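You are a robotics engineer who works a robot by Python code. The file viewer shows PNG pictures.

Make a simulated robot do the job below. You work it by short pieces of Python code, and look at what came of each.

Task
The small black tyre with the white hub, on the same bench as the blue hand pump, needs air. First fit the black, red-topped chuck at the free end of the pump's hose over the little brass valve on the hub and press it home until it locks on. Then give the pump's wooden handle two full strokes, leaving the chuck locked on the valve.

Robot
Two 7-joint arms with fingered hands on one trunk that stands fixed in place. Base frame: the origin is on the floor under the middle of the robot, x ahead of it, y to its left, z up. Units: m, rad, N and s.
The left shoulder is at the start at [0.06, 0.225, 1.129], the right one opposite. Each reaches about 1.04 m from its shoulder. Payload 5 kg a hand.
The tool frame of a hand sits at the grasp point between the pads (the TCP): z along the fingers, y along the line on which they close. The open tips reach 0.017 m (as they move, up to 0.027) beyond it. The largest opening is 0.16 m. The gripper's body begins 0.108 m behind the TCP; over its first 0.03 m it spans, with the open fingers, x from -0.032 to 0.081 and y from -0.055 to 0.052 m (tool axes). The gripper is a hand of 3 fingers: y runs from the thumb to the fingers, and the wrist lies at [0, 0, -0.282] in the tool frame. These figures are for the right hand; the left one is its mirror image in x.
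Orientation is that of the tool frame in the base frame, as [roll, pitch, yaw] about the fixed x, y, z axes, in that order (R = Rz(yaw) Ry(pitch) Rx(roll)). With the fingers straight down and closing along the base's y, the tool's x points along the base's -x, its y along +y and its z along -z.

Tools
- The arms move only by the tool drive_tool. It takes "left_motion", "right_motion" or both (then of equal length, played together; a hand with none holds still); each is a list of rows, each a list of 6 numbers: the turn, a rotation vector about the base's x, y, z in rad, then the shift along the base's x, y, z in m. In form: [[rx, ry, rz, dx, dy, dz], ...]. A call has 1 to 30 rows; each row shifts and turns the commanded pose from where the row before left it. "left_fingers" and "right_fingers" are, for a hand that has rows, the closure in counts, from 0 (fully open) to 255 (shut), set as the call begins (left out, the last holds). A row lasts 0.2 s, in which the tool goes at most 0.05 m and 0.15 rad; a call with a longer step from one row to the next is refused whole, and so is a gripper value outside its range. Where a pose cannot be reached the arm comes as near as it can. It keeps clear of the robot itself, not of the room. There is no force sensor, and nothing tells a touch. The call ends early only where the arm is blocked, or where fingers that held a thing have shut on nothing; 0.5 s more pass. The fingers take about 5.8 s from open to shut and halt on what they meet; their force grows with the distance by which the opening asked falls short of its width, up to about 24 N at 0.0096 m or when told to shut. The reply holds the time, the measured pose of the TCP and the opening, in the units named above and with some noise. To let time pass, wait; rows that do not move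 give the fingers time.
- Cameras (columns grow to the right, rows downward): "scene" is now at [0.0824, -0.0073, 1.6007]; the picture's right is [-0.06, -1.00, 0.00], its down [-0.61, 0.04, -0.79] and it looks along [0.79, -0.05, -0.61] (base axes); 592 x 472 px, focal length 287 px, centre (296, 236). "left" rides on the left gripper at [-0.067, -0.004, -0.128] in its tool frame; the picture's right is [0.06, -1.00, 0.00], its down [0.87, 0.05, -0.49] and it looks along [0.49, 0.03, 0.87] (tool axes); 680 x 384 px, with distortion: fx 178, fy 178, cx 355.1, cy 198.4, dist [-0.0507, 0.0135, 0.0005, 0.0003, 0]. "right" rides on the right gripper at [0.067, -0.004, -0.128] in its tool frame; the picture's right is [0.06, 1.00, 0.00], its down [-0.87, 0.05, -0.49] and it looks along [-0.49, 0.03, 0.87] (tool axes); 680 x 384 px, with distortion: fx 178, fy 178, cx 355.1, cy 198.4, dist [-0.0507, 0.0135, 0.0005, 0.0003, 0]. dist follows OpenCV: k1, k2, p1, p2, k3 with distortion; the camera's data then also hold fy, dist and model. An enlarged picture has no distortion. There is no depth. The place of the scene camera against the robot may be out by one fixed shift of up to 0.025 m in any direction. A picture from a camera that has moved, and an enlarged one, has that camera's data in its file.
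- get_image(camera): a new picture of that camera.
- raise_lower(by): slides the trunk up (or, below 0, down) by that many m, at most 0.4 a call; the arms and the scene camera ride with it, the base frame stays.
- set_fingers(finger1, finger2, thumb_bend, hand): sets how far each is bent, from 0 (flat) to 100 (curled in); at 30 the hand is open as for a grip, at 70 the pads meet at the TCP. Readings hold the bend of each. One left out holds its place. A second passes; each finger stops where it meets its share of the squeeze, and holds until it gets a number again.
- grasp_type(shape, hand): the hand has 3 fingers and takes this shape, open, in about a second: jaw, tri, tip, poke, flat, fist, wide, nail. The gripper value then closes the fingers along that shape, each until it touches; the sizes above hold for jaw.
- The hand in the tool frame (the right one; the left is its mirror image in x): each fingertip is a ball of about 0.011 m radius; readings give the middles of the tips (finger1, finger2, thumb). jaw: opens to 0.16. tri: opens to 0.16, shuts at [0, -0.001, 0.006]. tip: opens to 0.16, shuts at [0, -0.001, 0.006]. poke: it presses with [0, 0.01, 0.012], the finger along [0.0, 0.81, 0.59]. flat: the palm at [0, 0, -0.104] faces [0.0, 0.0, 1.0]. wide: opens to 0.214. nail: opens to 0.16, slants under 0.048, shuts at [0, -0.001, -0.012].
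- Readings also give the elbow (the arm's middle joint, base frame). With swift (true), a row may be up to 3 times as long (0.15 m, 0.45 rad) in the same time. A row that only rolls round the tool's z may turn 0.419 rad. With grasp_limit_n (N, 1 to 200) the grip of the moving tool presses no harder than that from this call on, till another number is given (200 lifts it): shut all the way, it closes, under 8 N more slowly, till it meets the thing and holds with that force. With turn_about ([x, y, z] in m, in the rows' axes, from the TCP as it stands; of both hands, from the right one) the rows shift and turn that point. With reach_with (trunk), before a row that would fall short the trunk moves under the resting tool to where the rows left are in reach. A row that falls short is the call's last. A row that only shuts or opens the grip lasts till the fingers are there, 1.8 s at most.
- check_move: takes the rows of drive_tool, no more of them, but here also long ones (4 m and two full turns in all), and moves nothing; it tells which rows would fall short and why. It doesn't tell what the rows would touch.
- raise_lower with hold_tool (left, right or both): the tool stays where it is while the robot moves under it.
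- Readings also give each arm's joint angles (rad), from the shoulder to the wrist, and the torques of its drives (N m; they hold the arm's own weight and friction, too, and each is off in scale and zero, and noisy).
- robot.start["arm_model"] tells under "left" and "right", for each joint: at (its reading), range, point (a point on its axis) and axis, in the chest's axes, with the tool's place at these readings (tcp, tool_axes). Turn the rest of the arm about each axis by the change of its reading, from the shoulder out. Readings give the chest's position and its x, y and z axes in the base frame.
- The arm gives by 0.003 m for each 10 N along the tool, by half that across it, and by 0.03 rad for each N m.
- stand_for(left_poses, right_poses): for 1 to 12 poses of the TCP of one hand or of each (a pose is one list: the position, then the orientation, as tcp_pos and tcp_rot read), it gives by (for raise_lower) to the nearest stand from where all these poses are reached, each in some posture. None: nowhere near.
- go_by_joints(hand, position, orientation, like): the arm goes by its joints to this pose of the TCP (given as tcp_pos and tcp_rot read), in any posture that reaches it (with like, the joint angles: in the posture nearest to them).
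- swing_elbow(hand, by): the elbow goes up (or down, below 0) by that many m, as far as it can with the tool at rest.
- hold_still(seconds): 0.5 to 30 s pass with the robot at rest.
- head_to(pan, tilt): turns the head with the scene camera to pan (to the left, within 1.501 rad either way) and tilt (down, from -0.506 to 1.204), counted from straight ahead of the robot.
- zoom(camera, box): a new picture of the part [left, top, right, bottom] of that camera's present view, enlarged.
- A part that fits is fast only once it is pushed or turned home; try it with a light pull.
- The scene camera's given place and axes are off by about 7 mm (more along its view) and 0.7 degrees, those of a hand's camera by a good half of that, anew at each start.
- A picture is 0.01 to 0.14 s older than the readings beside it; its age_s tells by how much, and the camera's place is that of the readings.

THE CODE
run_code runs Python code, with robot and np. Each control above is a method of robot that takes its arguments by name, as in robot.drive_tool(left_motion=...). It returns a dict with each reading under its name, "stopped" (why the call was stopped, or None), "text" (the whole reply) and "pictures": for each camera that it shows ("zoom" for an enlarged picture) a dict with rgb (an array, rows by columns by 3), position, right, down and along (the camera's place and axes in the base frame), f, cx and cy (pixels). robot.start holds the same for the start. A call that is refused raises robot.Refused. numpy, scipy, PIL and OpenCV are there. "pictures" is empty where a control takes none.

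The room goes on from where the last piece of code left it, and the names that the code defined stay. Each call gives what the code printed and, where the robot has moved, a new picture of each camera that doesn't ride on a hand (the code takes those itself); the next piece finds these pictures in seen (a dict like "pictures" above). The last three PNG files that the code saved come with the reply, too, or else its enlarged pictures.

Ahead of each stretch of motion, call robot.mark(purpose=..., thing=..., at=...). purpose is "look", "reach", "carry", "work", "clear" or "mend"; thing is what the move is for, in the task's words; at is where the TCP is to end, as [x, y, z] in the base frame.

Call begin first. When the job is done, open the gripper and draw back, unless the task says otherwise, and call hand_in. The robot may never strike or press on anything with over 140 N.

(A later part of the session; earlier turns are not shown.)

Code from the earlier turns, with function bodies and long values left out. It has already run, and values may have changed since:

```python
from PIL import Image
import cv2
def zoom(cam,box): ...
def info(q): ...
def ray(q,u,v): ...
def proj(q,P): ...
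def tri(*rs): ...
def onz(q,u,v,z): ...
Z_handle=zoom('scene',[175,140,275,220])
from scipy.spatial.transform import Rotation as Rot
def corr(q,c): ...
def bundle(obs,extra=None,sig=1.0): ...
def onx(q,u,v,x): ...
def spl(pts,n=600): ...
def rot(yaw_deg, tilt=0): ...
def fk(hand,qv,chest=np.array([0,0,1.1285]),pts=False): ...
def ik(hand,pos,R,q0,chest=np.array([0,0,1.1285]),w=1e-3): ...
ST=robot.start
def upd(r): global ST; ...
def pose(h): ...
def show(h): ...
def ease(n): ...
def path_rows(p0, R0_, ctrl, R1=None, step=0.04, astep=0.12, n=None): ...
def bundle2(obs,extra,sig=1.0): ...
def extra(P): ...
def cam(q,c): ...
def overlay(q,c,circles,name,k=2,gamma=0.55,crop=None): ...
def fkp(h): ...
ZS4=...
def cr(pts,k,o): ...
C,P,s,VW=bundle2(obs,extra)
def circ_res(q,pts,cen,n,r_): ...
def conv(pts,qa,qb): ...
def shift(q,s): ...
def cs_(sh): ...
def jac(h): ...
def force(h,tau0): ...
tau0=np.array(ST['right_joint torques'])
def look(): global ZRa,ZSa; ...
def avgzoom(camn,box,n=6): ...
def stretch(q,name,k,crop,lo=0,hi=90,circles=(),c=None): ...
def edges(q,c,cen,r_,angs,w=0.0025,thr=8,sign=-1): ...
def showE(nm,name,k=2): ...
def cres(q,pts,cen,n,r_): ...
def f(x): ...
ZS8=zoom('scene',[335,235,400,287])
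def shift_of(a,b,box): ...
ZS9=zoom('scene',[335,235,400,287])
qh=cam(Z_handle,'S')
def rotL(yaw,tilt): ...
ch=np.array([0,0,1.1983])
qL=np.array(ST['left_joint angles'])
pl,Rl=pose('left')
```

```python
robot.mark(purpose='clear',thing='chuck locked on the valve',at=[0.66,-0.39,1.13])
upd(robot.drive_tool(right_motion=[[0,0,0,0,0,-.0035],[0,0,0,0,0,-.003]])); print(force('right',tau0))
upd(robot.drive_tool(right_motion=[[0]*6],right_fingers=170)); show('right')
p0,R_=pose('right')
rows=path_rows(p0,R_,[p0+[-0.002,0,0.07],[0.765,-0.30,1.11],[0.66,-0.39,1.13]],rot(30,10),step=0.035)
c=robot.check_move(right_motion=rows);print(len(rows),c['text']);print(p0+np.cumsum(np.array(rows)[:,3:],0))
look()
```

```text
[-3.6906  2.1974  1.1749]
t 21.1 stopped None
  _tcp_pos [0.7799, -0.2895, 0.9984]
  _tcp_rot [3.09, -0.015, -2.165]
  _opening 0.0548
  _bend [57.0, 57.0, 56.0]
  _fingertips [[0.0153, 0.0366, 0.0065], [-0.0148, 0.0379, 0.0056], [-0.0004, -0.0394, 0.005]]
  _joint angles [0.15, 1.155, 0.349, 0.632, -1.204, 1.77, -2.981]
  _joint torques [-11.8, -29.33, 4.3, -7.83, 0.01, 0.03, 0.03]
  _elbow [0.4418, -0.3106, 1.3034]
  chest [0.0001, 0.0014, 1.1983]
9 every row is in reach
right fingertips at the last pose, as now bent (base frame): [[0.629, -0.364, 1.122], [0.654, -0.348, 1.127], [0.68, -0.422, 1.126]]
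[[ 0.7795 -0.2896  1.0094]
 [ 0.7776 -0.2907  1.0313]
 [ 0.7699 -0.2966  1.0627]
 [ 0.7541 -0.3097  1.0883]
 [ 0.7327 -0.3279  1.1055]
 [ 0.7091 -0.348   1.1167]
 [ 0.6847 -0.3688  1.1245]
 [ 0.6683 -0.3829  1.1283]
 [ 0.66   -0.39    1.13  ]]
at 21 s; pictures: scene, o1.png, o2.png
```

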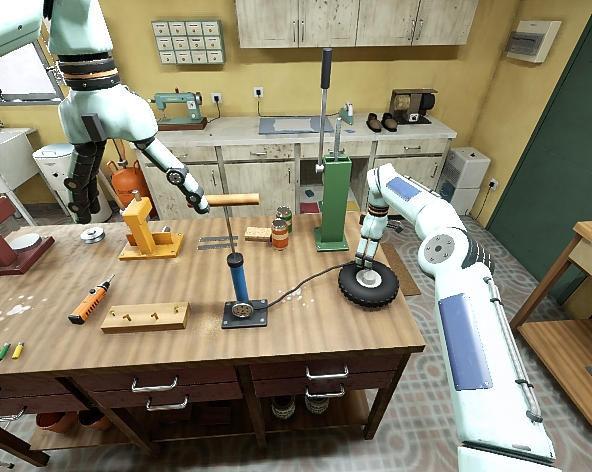

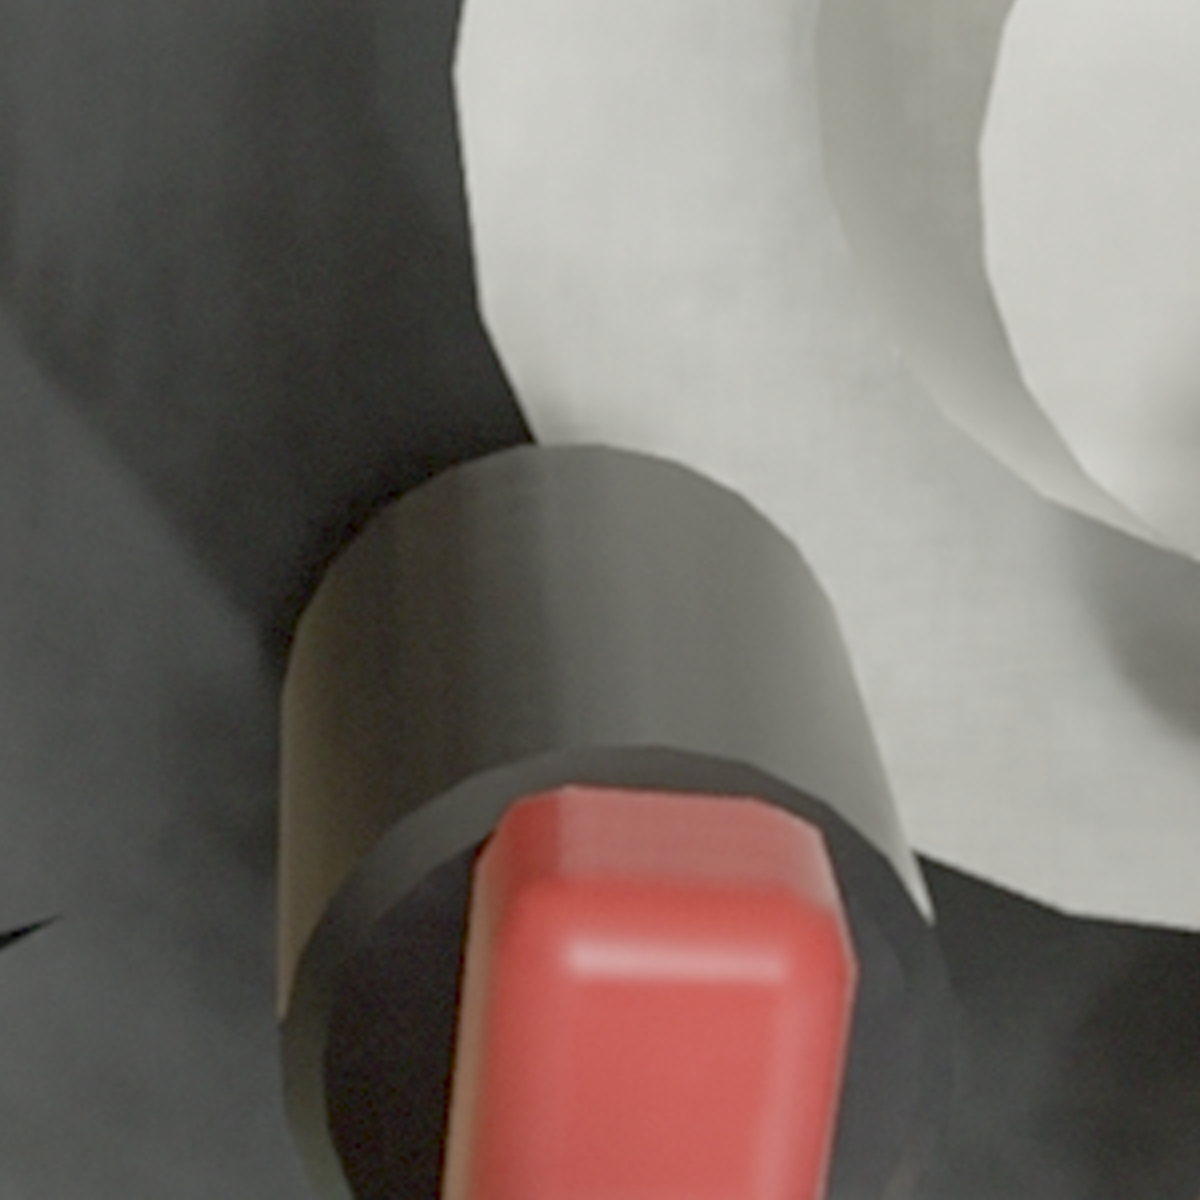

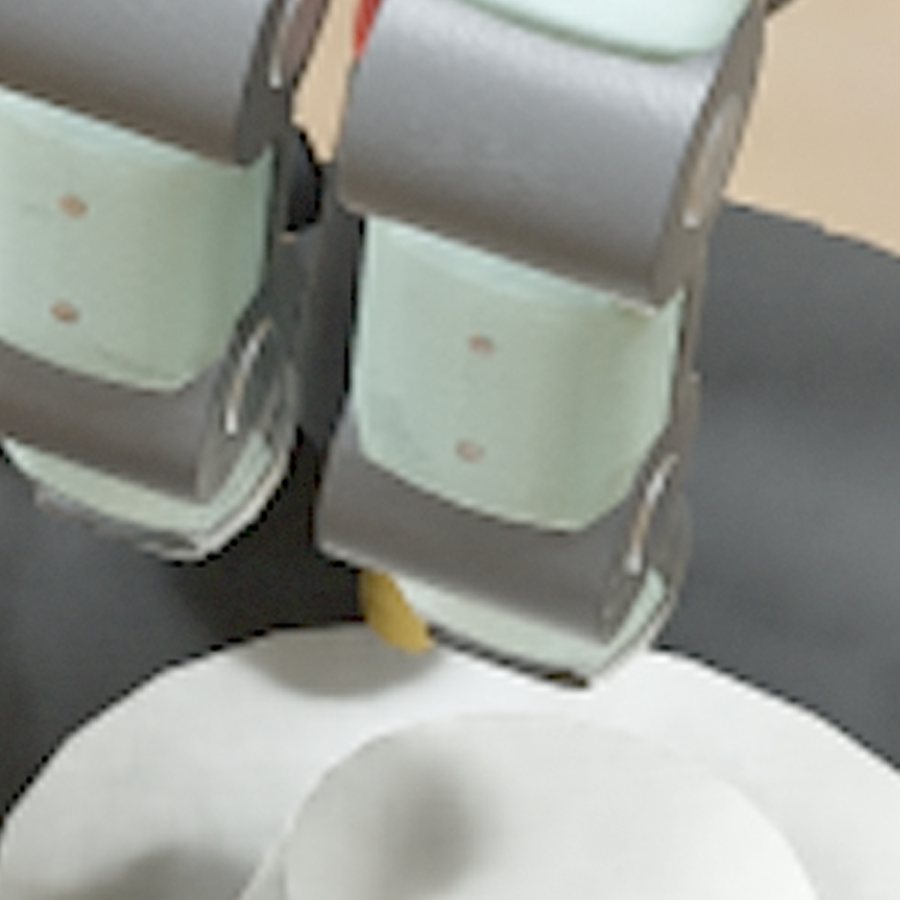

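```python
upd(robot.drive_tool(right_motion=rows,right_fingers=60)); show('right')
RL=rotL(-90,13);zt=RL.apply([0,0,1])
G=np.array([0.6514,0.1294,1.3245])-0.005*zt
pre=G-0.06*zt
pl,Rl=pose('left')
rows=path_rows(pl,rot(0),[[0.60,0.15,1.414],pre],RL,step=0.04,astep=0.145)
c=robot.check_move(left_motion=rows);print(len(rows),c['text'])
if 'every row' in c['text']:
    robot.mark(purpose='reach',thing="pump's wooden handle",at=G.tolist())
    upd(robot.drive_tool(left_motion=rows,left_fingers=140)); show('left')
L2=robot.get_image(camera='left')['pictures']['left']
Image.fromarray(L2['rgb']).resize((1360,768),Image.LANCZOS).save('L2.png')
ZS10=zoom('scene',[335,235,400,287]);overlay(ZS10,'S',[],'o1.png',2,gamma=.7)
ZS11=zoom('scene',[175,140,285,228]);overlay(ZS11,'S',[],'o2.png',2,gamma=1)
```

```text
t 23.3 stopped None
  _tcp_pos [0.6586, -0.3886, 1.1323]
  _tcp_rot [3.14, 0.175, -2.615]
  _opening 0.122
  _bend [40.0, 40.0, 40.0]
  _fingertips [[0.0149, 0.0712, 0.0071], [-0.0143, 0.0716, 0.0067], [0.0006, -0.0728, 0.0048]]
  _joint angles [0.531, 0.525, 0.525, 1.417, -0.929, 1.34, -2.382]
  _joint torques [-7.67, -22.92, 7.03, -8.3, 0.1, -0.24, 0.04]
  _elbow [0.2693, -0.4326, 1.4727]
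  chest [0.0005, -0.0008, 1.1984]
13 every row is in reach
left fingertips at the last pose, as now bent (base frame): [[0.727, 0.114, 1.404], [0.727, 0.144, 1.404], [0.549, 0.129, 1.363]]
t 26.4 stopped None
  _tcp_pos [0.6362, 0.1288, 1.3885]
  _tcp_rot [2.916, 0.001, 1.57]
  _opening 0.0719
  _bend [52.0, 52.0, 52.0]
  _fingertips [[-0.0154, 0.0459, 0.0057], [0.0154, 0.0466, 0.0057], [0.0008, -0.0481, 0.0047]]
  _joint angles [-0.421, 0.487, 0.058, 1.005, -1.073, 1.948, -0.227]
  _joint torques [-5.5, -14.4, 5.46, -11.85, 0.02, -0.38, 0.02]
  _elbow [0.2607, 0.2524, 1.5475]
  chest [0.0008, -0.0008, 1.1984]
at 26 s; pictures: scene, L2.png, o1.png, o2.png
```

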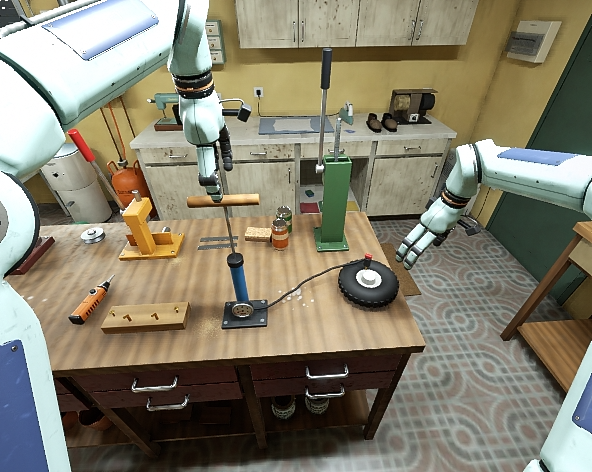

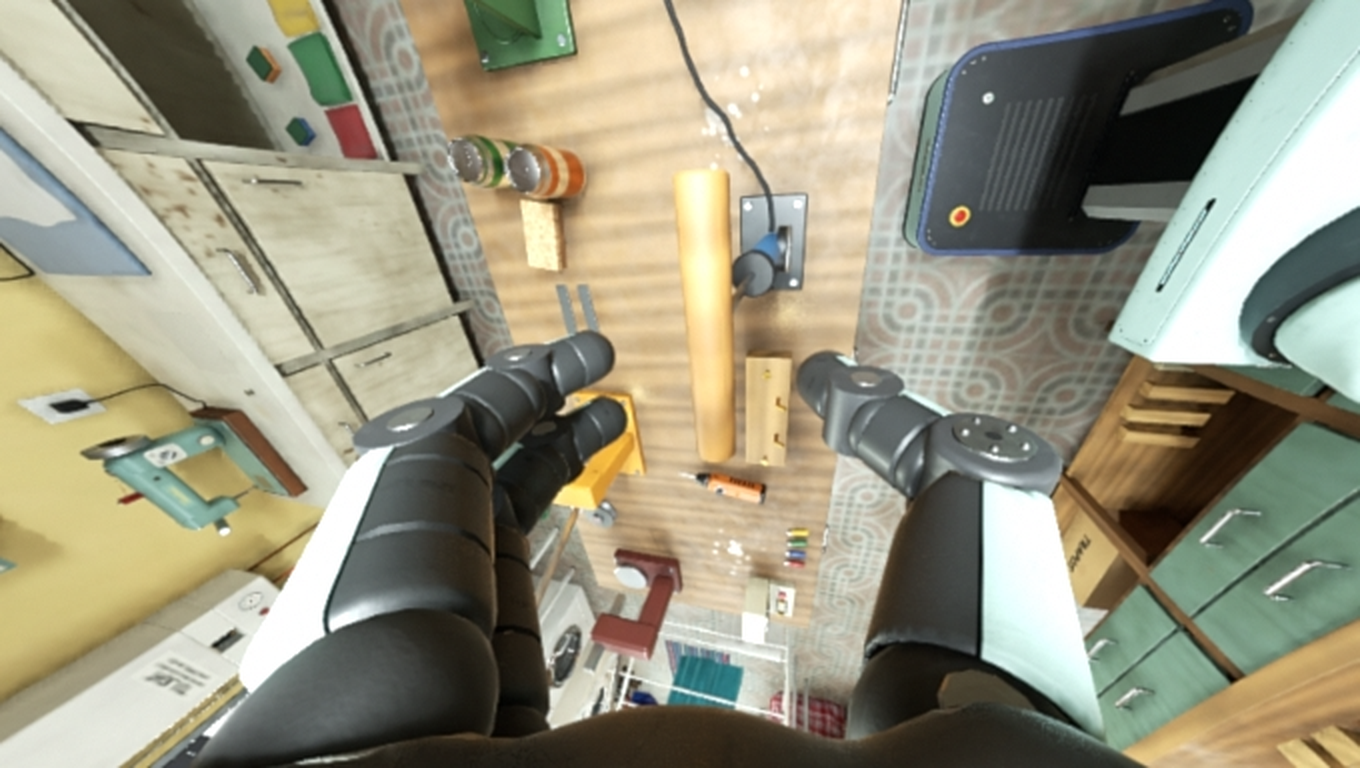

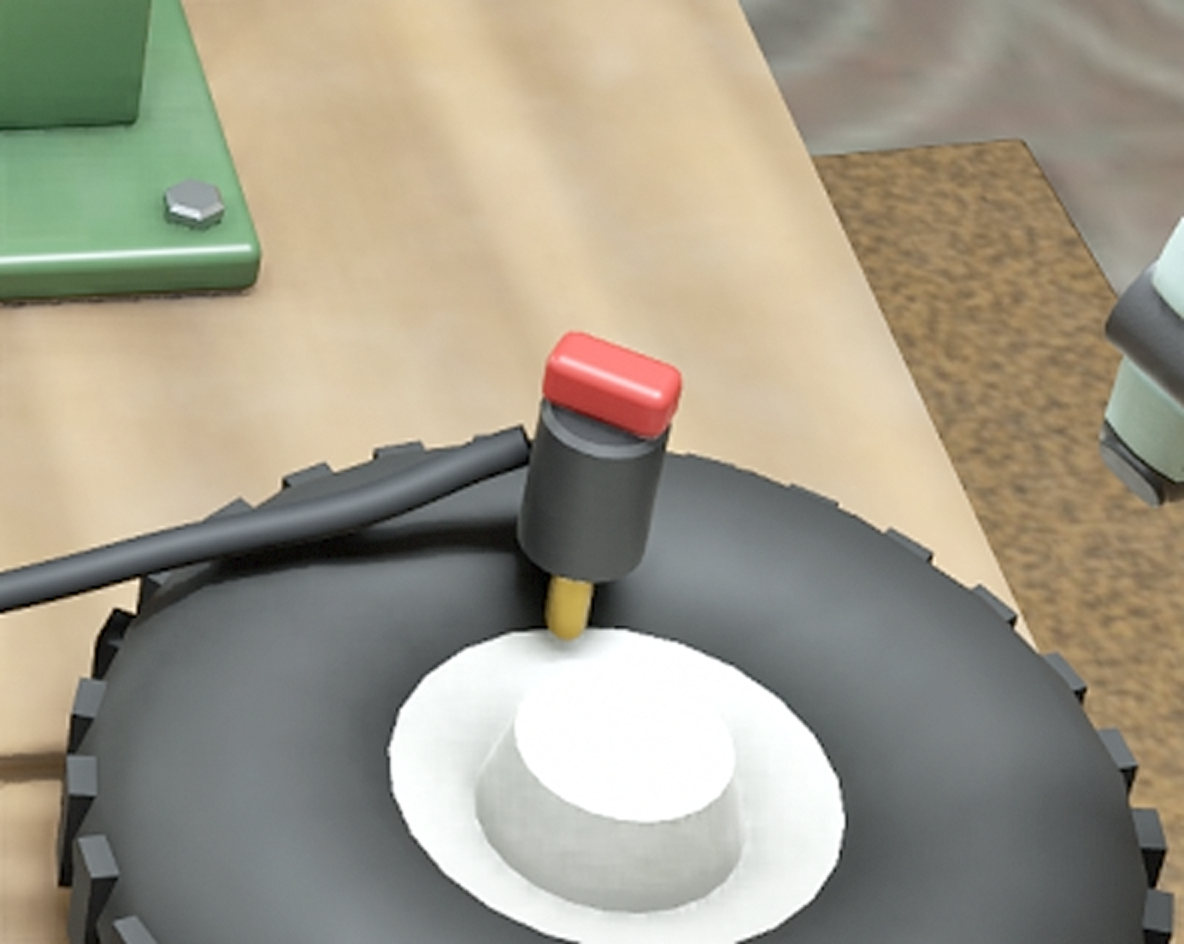

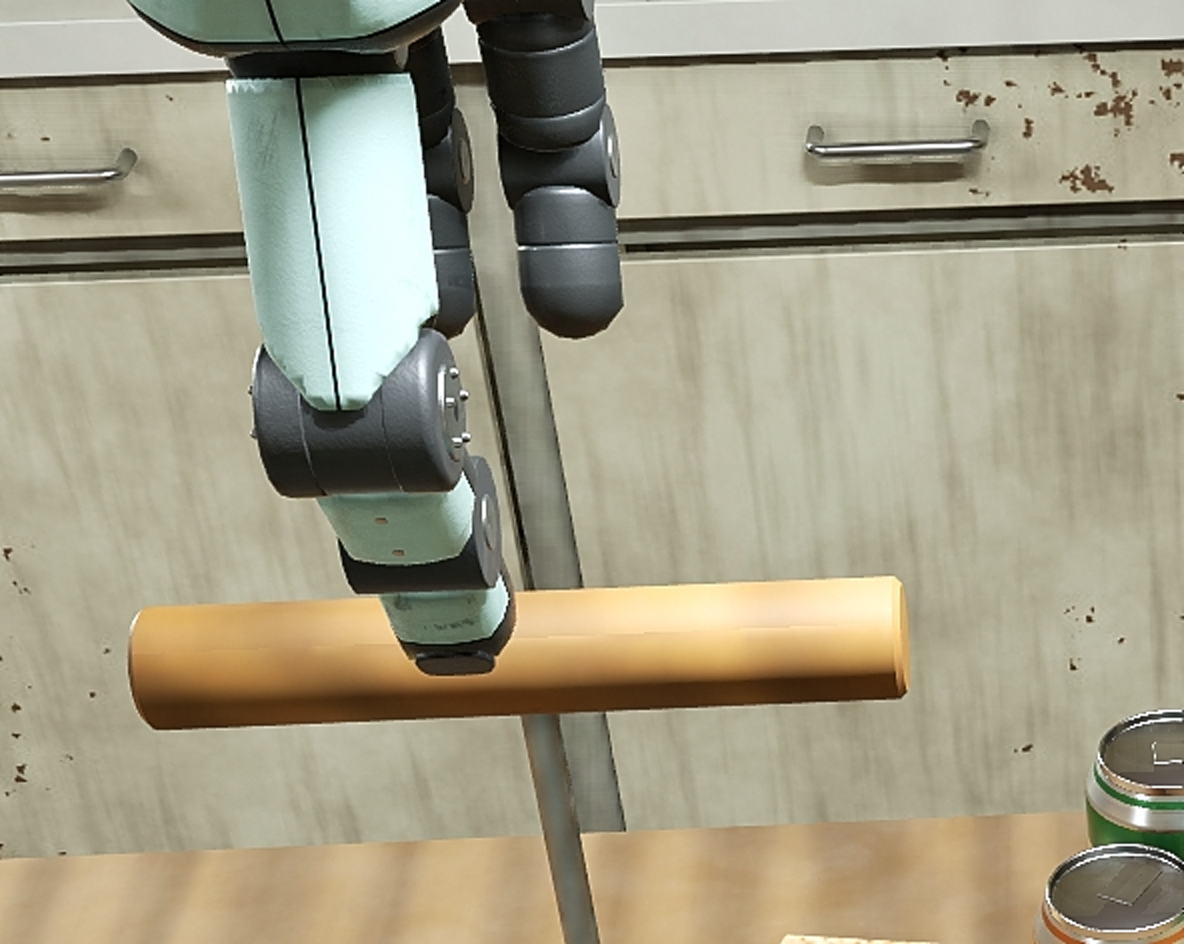

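```python
ZL2=zoom('left',[270,75,440,245]);info(ZL2)
qs=cam(ZS11,'S');ql=cam(L2,'L')
e1=tri(ray(qs,901/2,636/2),ray(ql,702.5/2,173/2));e2=tri(ray(qs,143/2,668/2),ray(ql,715/2,446/2));print(e1,e2,(e1[0]+e2[0])/2)
T=(pose('left')[0]+fkp('left')+pre)/3;print(T,fkp('left'),pre)
tl=T+RL.apply(np.array([[-0.015,0.0463,0.0057],[0.015,0.0463,0.0057],[0,-0.0478,0.005]]))
for t_ in tl: print(t_,proj(qs,t_)*2,proj(cam(ZL2,'L'),t_)*2)
print('f1',tri(ray(qs,571/2,286/2),ray(ql,588/2,357/2)))
overlay(ZL2,'L',[],'o1.png',2,gamma=1)
ZG0=zoom('scene',[220,292,265,328]);overlay(ZG0,'S',[],'o2.png',1,gamma=1)
R8=robot.get_image(camera='right')['pictures']['right']
Image.fromarray(R8['rgb']).resize((1360,768),Image.LANCZOS).save('R1.png')
```

```text
{'position': [0.6052, 0.0631, 1.5115], 'right': [-0.9729, 0.0619, -0.2225], 'down': [-0.057, 0.8692, 0.4911], 'along': [0.2238, 0.4905, -0.8422], 'f': 392.0, 'cx': 340.3, 'cy': 280.8, 'age_s': 0.118} (385, 680, 3)
(array([0.6484, 0.0506, 1.3263]), [0.0005, 0.0005]) (array([0.6529, 0.2091, 1.3222]), [0.0021, 0.0021]) [0.6506 0.1299 1.3243]
[0.6364 0.1289 1.3884] [0.6364 0.1285 1.3888] [0.6368 0.1294 1.3878]
[0.6828 0.1139 1.3932] [569.6477 284.5534] [406.3127 476.6267]
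[0.6828 0.1439 1.3932] [423.3018 289.7993] [441.929  618.2782]
[0.591  0.1289 1.3727] [448.8395 598.1014] [936.076  526.2667]
f1 (array([0.6821, 0.1134, 1.3932]), [0.0001, 0.0001])
at 26 s; pictures: o1.png, o2.png, R1.png
```

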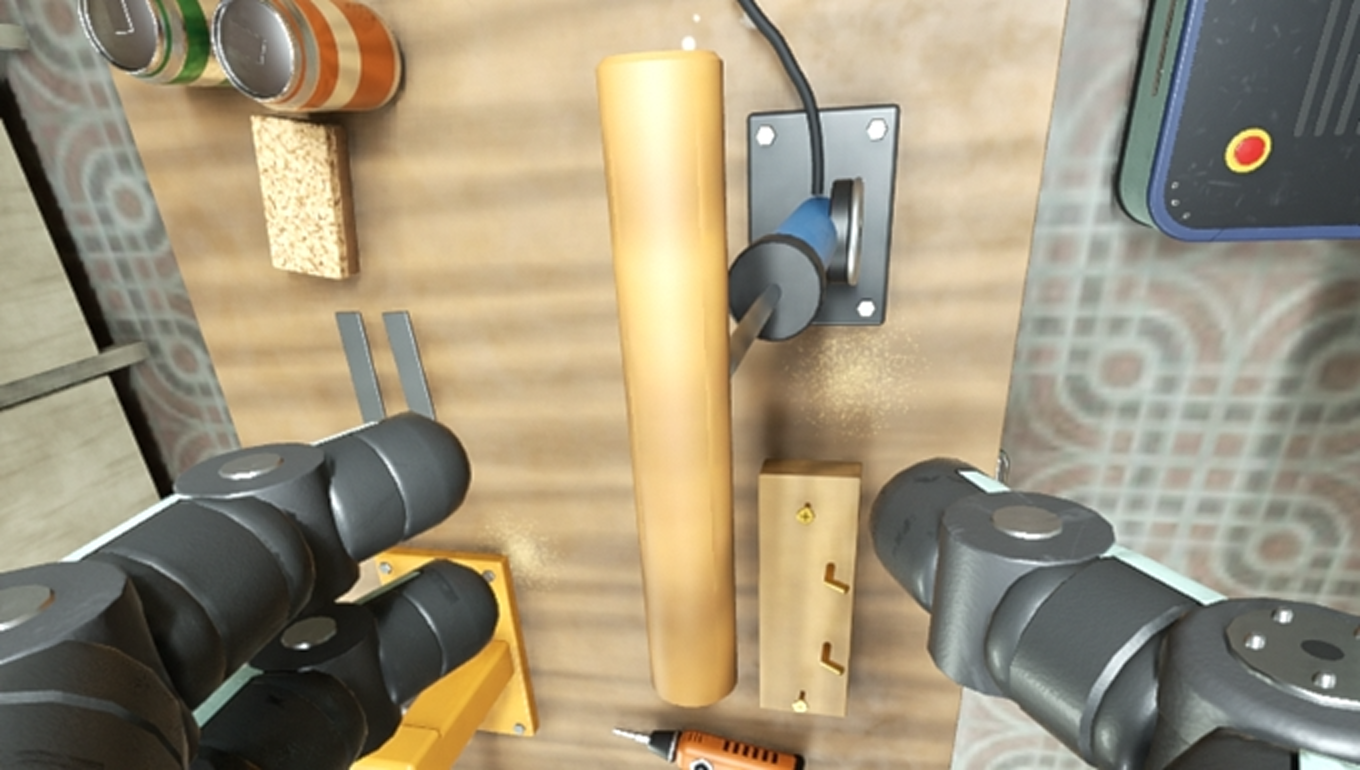

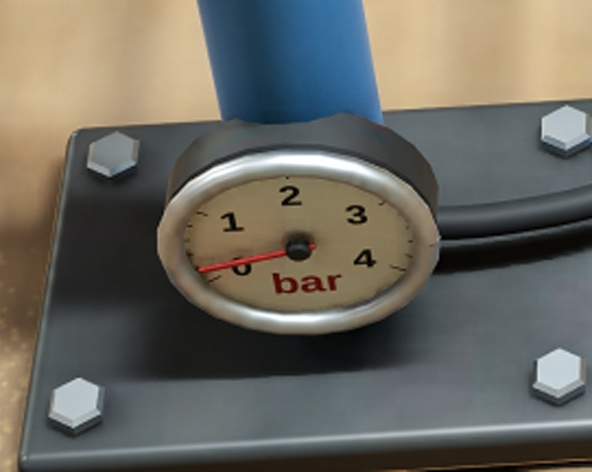

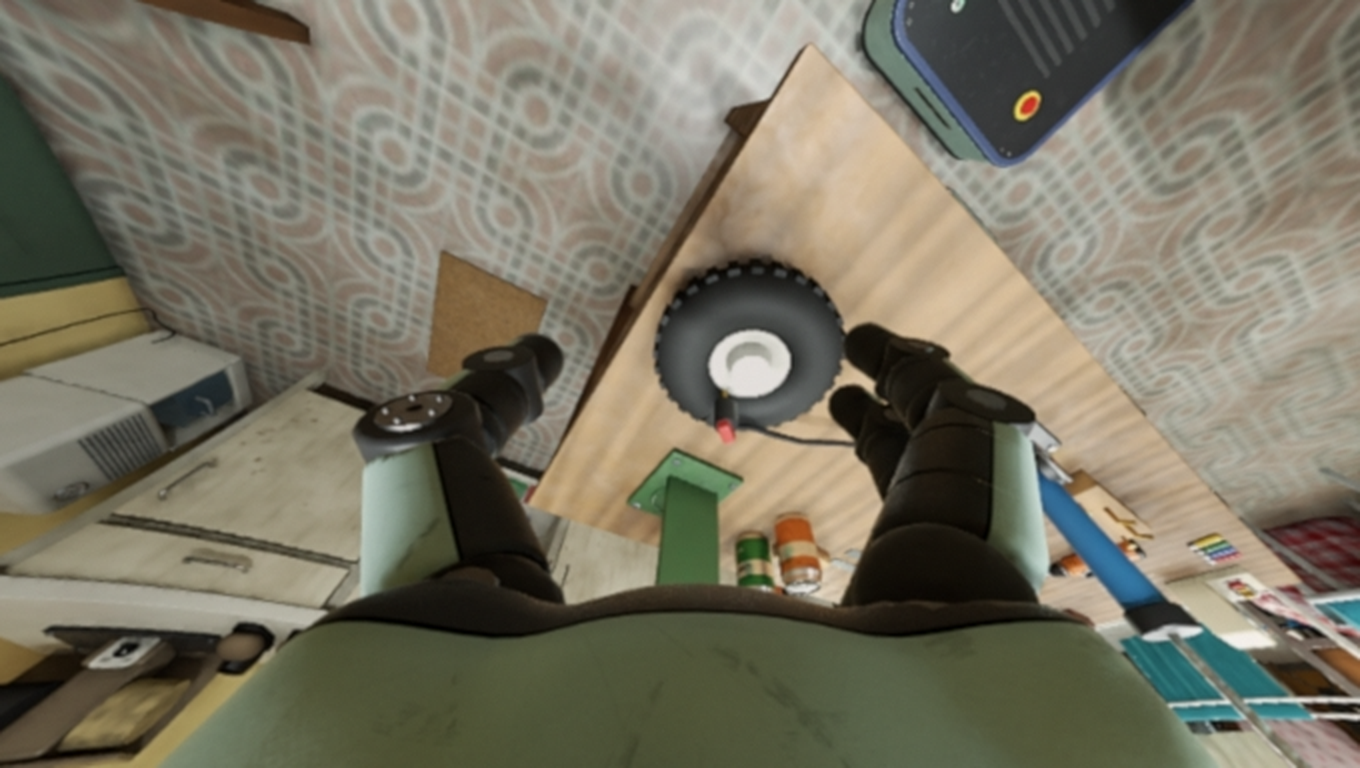

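```python
G=np.array([0.6516,0.1299,1.3243])-0.0055*zt
upd(robot.drive_tool(left_motion=path_rows(T,RL,[G],None,step=0.025),left_fingers=180)); show('left')
tauL=np.array(ST['left_joint torques'])
upd(robot.drive_tool(left_motion=[[0]*6],left_fingers=255)); show('left');print(fkp('left'),force('left',tauL))
def lookL():
    global ZLa,ZSb,ZG
    ZLa=zoom('left',[290,135,420,225]);overlay(ZLa,'L',[],'o1.png',1,gamma=1)
    ZSb=zoom('scene',[165,165,315,285]);overlay(ZSb,'S',[],'o2.png',2,gamma=1)
    ZG=zoom('scene',[220,292,265,328]);overlay(ZG,'S',[],'o3.png',1,gamma=1)
lookL()
```

```text
t 27.6 stopped None
  _tcp_pos [0.6506, 0.1292, 1.3305]
  _tcp_rot [2.916, 0.0, 1.575]
  _opening 0.0466
  _bend [58.0, 58.0, 58.0]
  _fingertips [[-0.0154, 0.0342, 0.0073], [0.0145, 0.0331, 0.0069], [-0.0004, -0.0352, 0.0045]]
  _joint angles [-0.36, 0.48, 0.08, 1.173, -0.979, 1.726, -0.086]
  _joint torques [-5.81, -15.36, 6.18, -11.9, 0.05, -0.62, 0.02]
  _elbow [0.2635, 0.266, 1.5462]
  chest [0.0005, -0.0008, 1.1984]
t 29.7 stopped None
  _tcp_pos [0.6493, 0.13, 1.3303]
  _tcp_rot [2.918, 0.0, 1.575]
  _opening 0.0223
  _bend [66.0, 66.0, 64.0]
  _fingertips [[-0.0156, 0.0203, 0.0063], [0.0149, 0.0197, 0.0054], [0.0002, -0.022, 0.004]]
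  _joint angles [-0.36, 0.478, 0.082, 1.176, -0.977, 1.724, -0.084]
  _joint torques [-5.97, -15.66, 5.89, -13.82, -0.41, -1.12, 0.0]
  _elbow [0.2619, 0.2676, 1.5437]
  chest [0.0006, -0.0008, 1.1984]
[0.6494 0.129  1.3299] [ 3.9151 -0.3411  1.6958]
at 30 s; pictures: scene, o1.png, o2.png, o3.png
```

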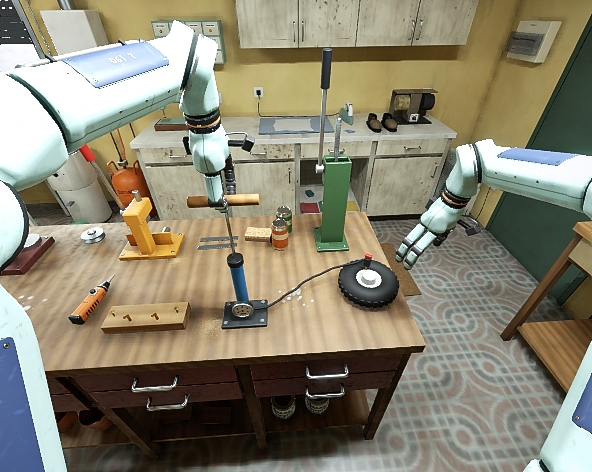

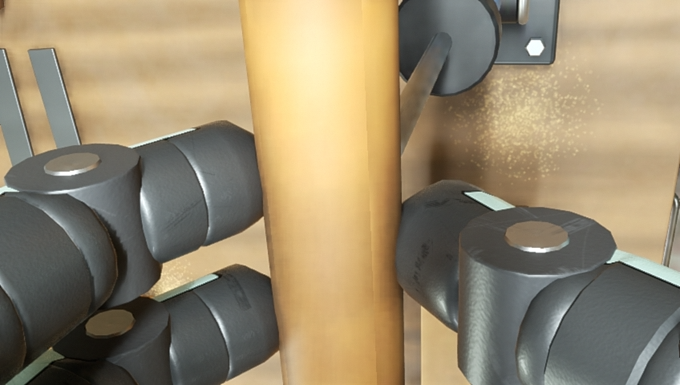

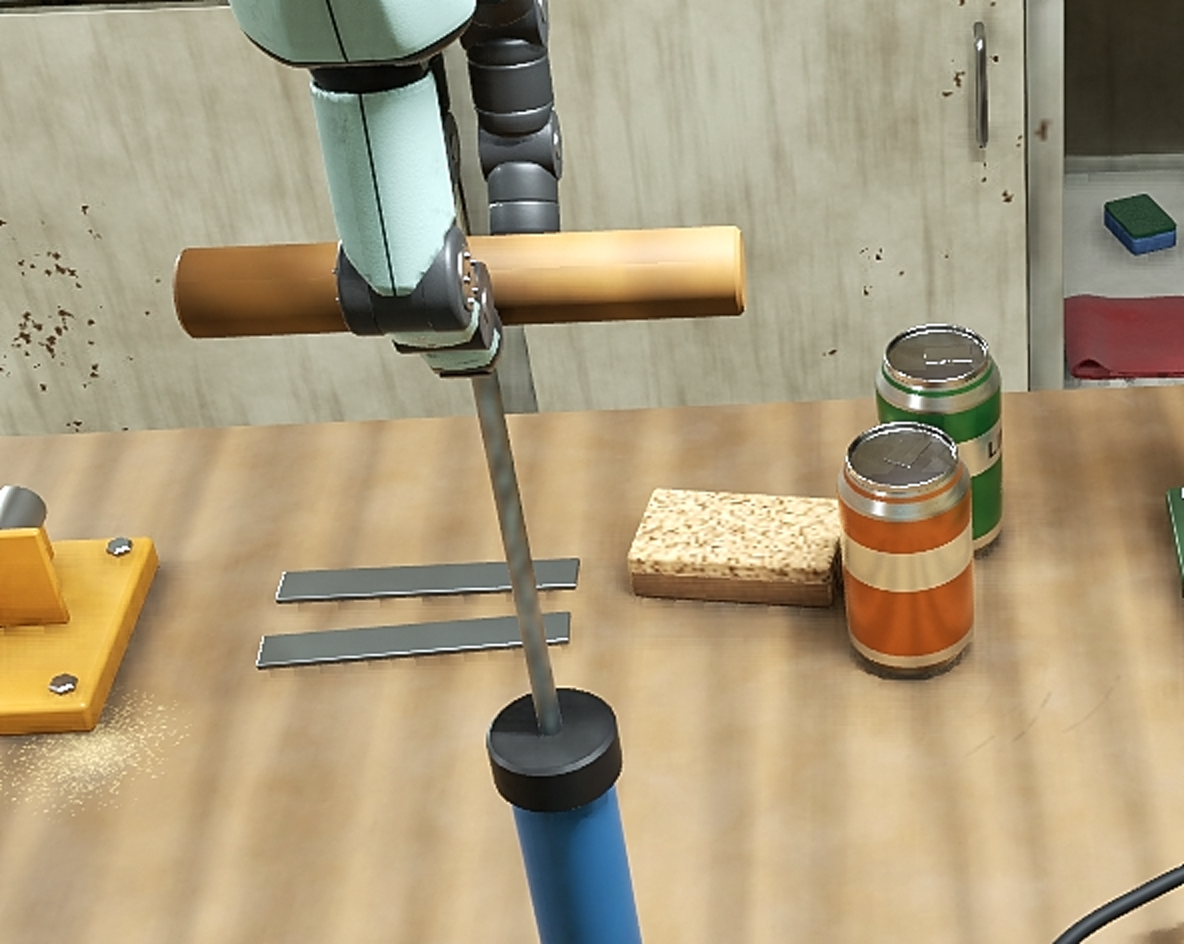

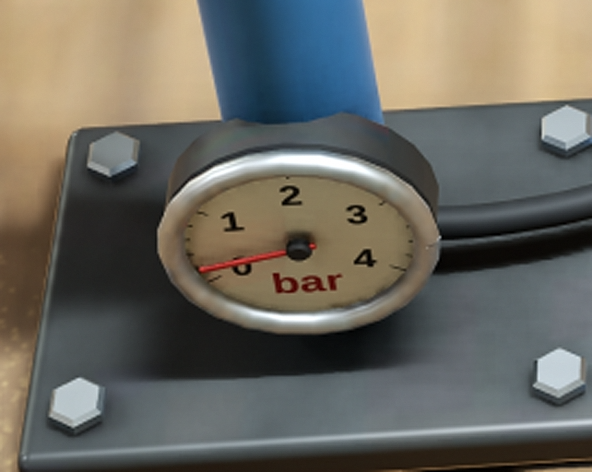

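```python
def handle_z():
    q=zoom('scene',[165,165,315,285]);qq=cam(q,'S');im=q['rgb'].astype(float)
    zs=np.arange(1.13,1.36,0.0005);out=[]
    return q
zc=1.330
robot.mark(purpose='work',thing="pump's wooden handle, first stroke down",at=[0.650,0.130,1.17])
steps=[.01,.02,.025,.025,.02,.015]
upd(robot.drive_tool(left_motion=[[0,0,0,-0.001 if i==0 else 0,0,-s] for i,s in enumerate(steps)]));zc-=sum(steps)
show('left');print('cmd',zc,'lag',fkp('left')[2]-zc,force('left',tauL))
lookL()
```

```text
t 31.2 stopped None
  _tcp_pos [0.6501, 0.1289, 1.2211]
  _tcp_rot [2.912, 0.0, 1.574]
  _opening 0.0228
  _bend [66.0, 66.0, 64.0]
  _fingertips [[-0.0156, 0.0203, 0.0063], [0.0149, 0.0197, 0.0054], [0.0002, -0.022, 0.004]]
  _joint angles [-0.283, 0.473, 0.093, 1.48, -0.873, 1.342, 0.148]
  _joint torques [-4.69, -10.93, 5.35, -8.82, 0.36, -0.91, 0.06]
  _elbow [0.2696, 0.2794, 1.5389]
  chest [0.0, 0.0011, 1.1984]
cmd 1.215 lag 0.004592445830988501 [ 0.9572 -0.9451 -7.9166]
at 31 s; pictures: scene, o1.png, o2.png, o3.png
```

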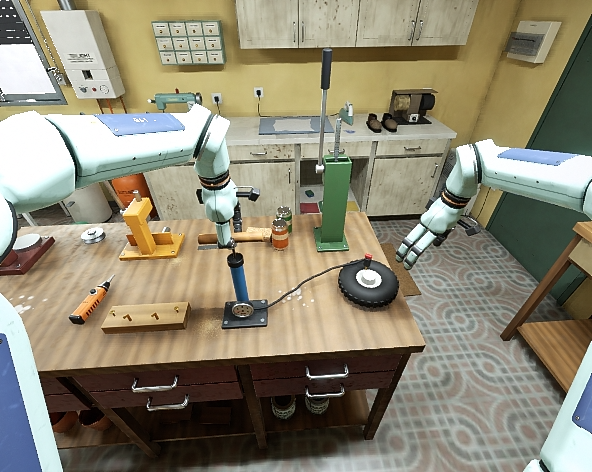

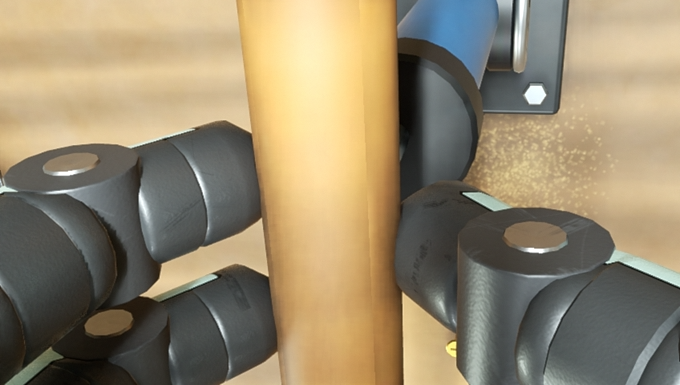

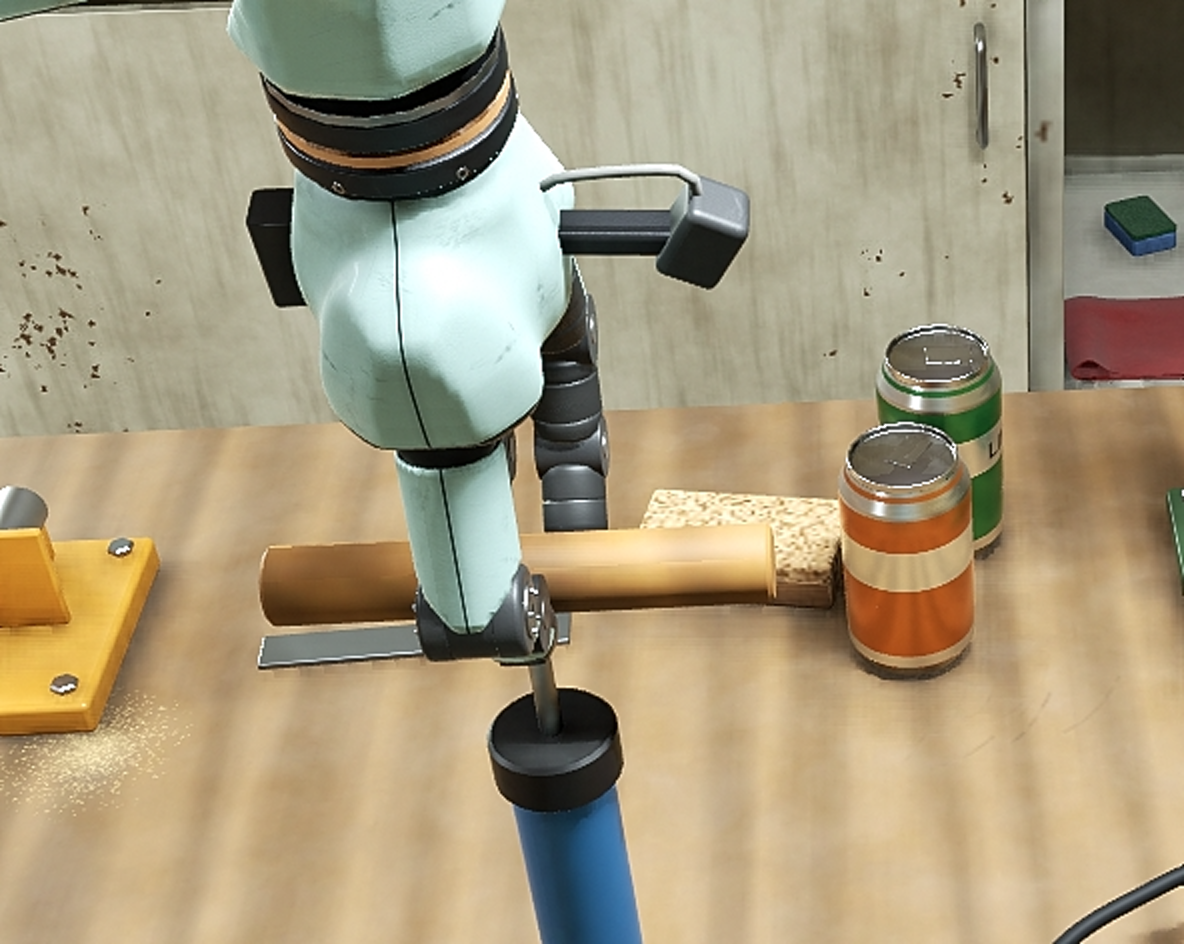

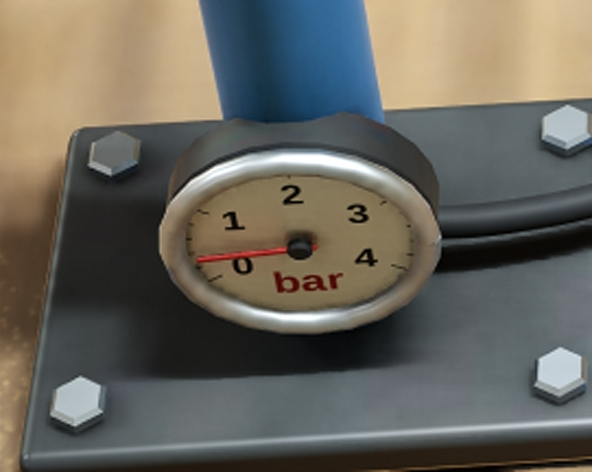

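```python
for k in range(4):
    upd(robot.drive_tool(left_motion=[[0,0,0,0,0,-0.009]]*2));zc-=0.018
    z=(fkp('left')[2]+pose('left')[0][2])/2;F=force('left',tauL)
    print(round(zc,4),round(z,4),'lag',round(z-zc,4),F,ST['left_opening'],ST['stopped'])
    if z-zc>0.011 or F[2]<-19 or ST['stopped']: break
lookL()
```

```text
1.197 1.203 lag 0.006 [ 0.6511 -2.1408 -8.3081] 0.0228 None
1.179 1.1858 lag 0.0068 [ 0.0258 -2.8964 -9.5375] 0.0228 None
1.161 1.1684 lag 0.0074 [ 4.0223 -0.8007 -4.9956] 0.0096 stopped in row 2 (left hand): the held thing left the tool; the commanded pose is now the measured one
at 34 s; pictures: scene, o1.png, o2.png, o3.png
```

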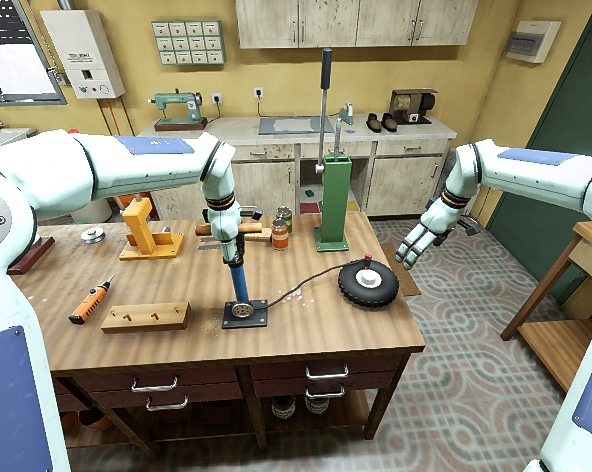

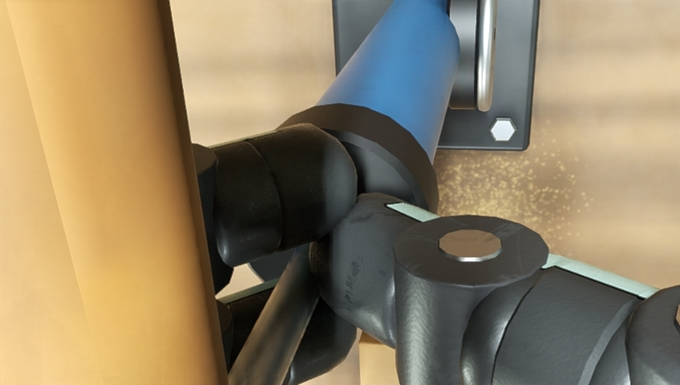

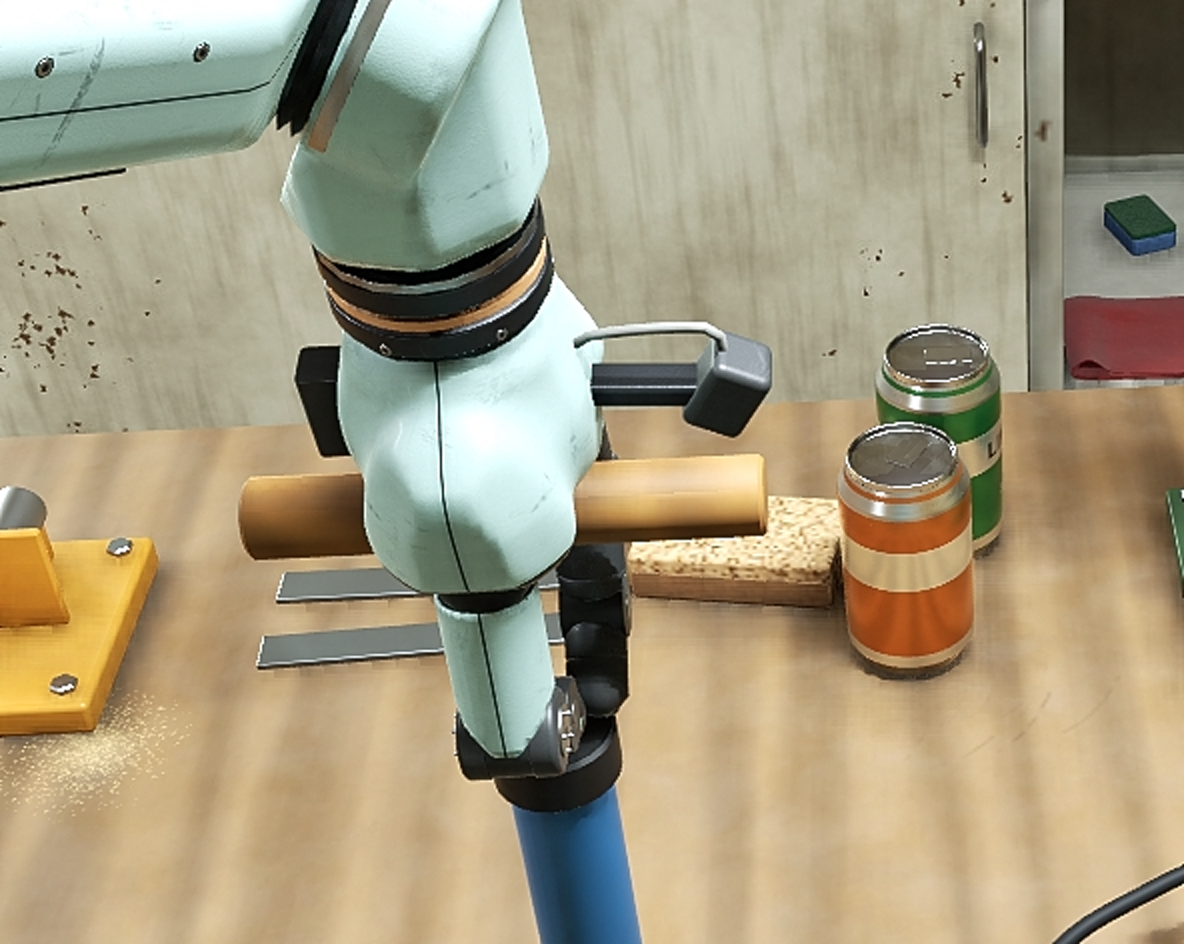

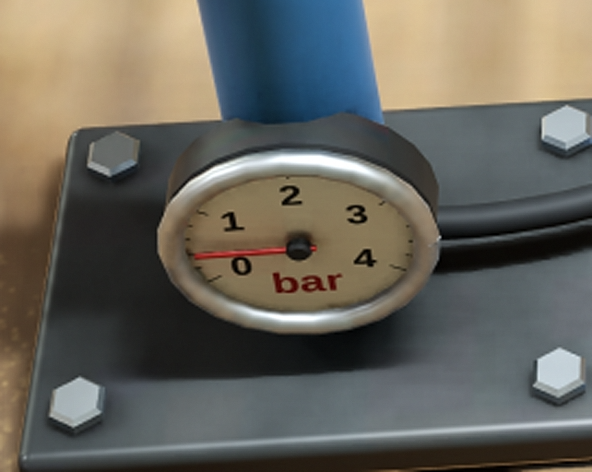

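```python
show('left')
import glob,os
fs=sorted(glob.glob('*zoom*.png'));print(fs[-12:])
qs=cam(ZSb,'S')
for nm,uv in (('top',(741,270.5)),('mid',(773,562)),('now',(763,495))): print(nm,onx(qs,uv[0]/2,uv[1]/2,0.651))
def needle(im):
    im=im.astype(float);m=np.clip(im[...,0]-1.6*np.maximum(im[...,1],im[...,2]),0,None)
    m[:, 280:]=0;m[:,:185]=0;m[:215]=0;m[285:]=0;m[266:,262:]=0
    xs=np.arange(205,275);ys=(m[:,xs]*np.arange(m.shape[0])[:,None]).sum(0)/np.maximum(m[:,xs].sum(0),1e-6)
    a=np.polyfit(xs,ys,1,w=np.sqrt(m[:,xs].sum(0)));q=cam(ZG0,'S')
    A=onx(q,205,np.polyval(a,205),0.617);B=onx(q,275,np.polyval(a,275),0.617)
    return np.degrees(np.arctan2((A-B)[2],(A-B)[1]))
print('start',needle(ZG0['rgb']),'now',needle(ZG['rgb']))
for f_ in fs[-7::3]: print(f_,needle(np.array(Image.open(f_).convert('RGB'))))
L3=robot.get_image(camera='left')['pictures']['left']
Image.fromarray(L3['rgb']).resize((1360,768),Image.LANCZOS).save('L2.png')
ZR9=zoom('right',[520,260,680,384]);Image.fromarray(ZR9['rgb']).resize((1360,770),Image.LANCZOS).rotate(180).save('o1.png')
```

```text
t 34.2 stopped stopped in row 2 (left hand): the held thing left the tool; the commanded pose is now the measured one
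  _tcp_pos [0.6452, 0.1277, 1.1685]
  _tcp_rot [2.951, 0.003, 1.578]
  _opening 0.0096
  _bend [73.0, 72.0, 69.0]
  _fingertips [[-0.0148, 0.0048, 0.0021], [0.015, 0.0059, 0.0013], [0.0008, -0.008, -0.0005]]
  _joint angles [-0.258, 0.513, 0.087, 1.552, -0.845, 1.246, 0.204]
  _joint torques [-5.55, -12.73, 5.08, -11.23, -0.75, -1.63, -0.06]
  _elbow [0.2826, 0.2817, 1.5293]
  chest [0.0001, 0.001, 1.1984]
[]
top [0.651  0.0503 1.3245]
mid [0.651  0.0494 1.2159]
now [0.651  0.0505 1.2428]
start -13.281630817261536 now -0.3081737354588792
at 34 s; pictures: L2.png, o1.png
```

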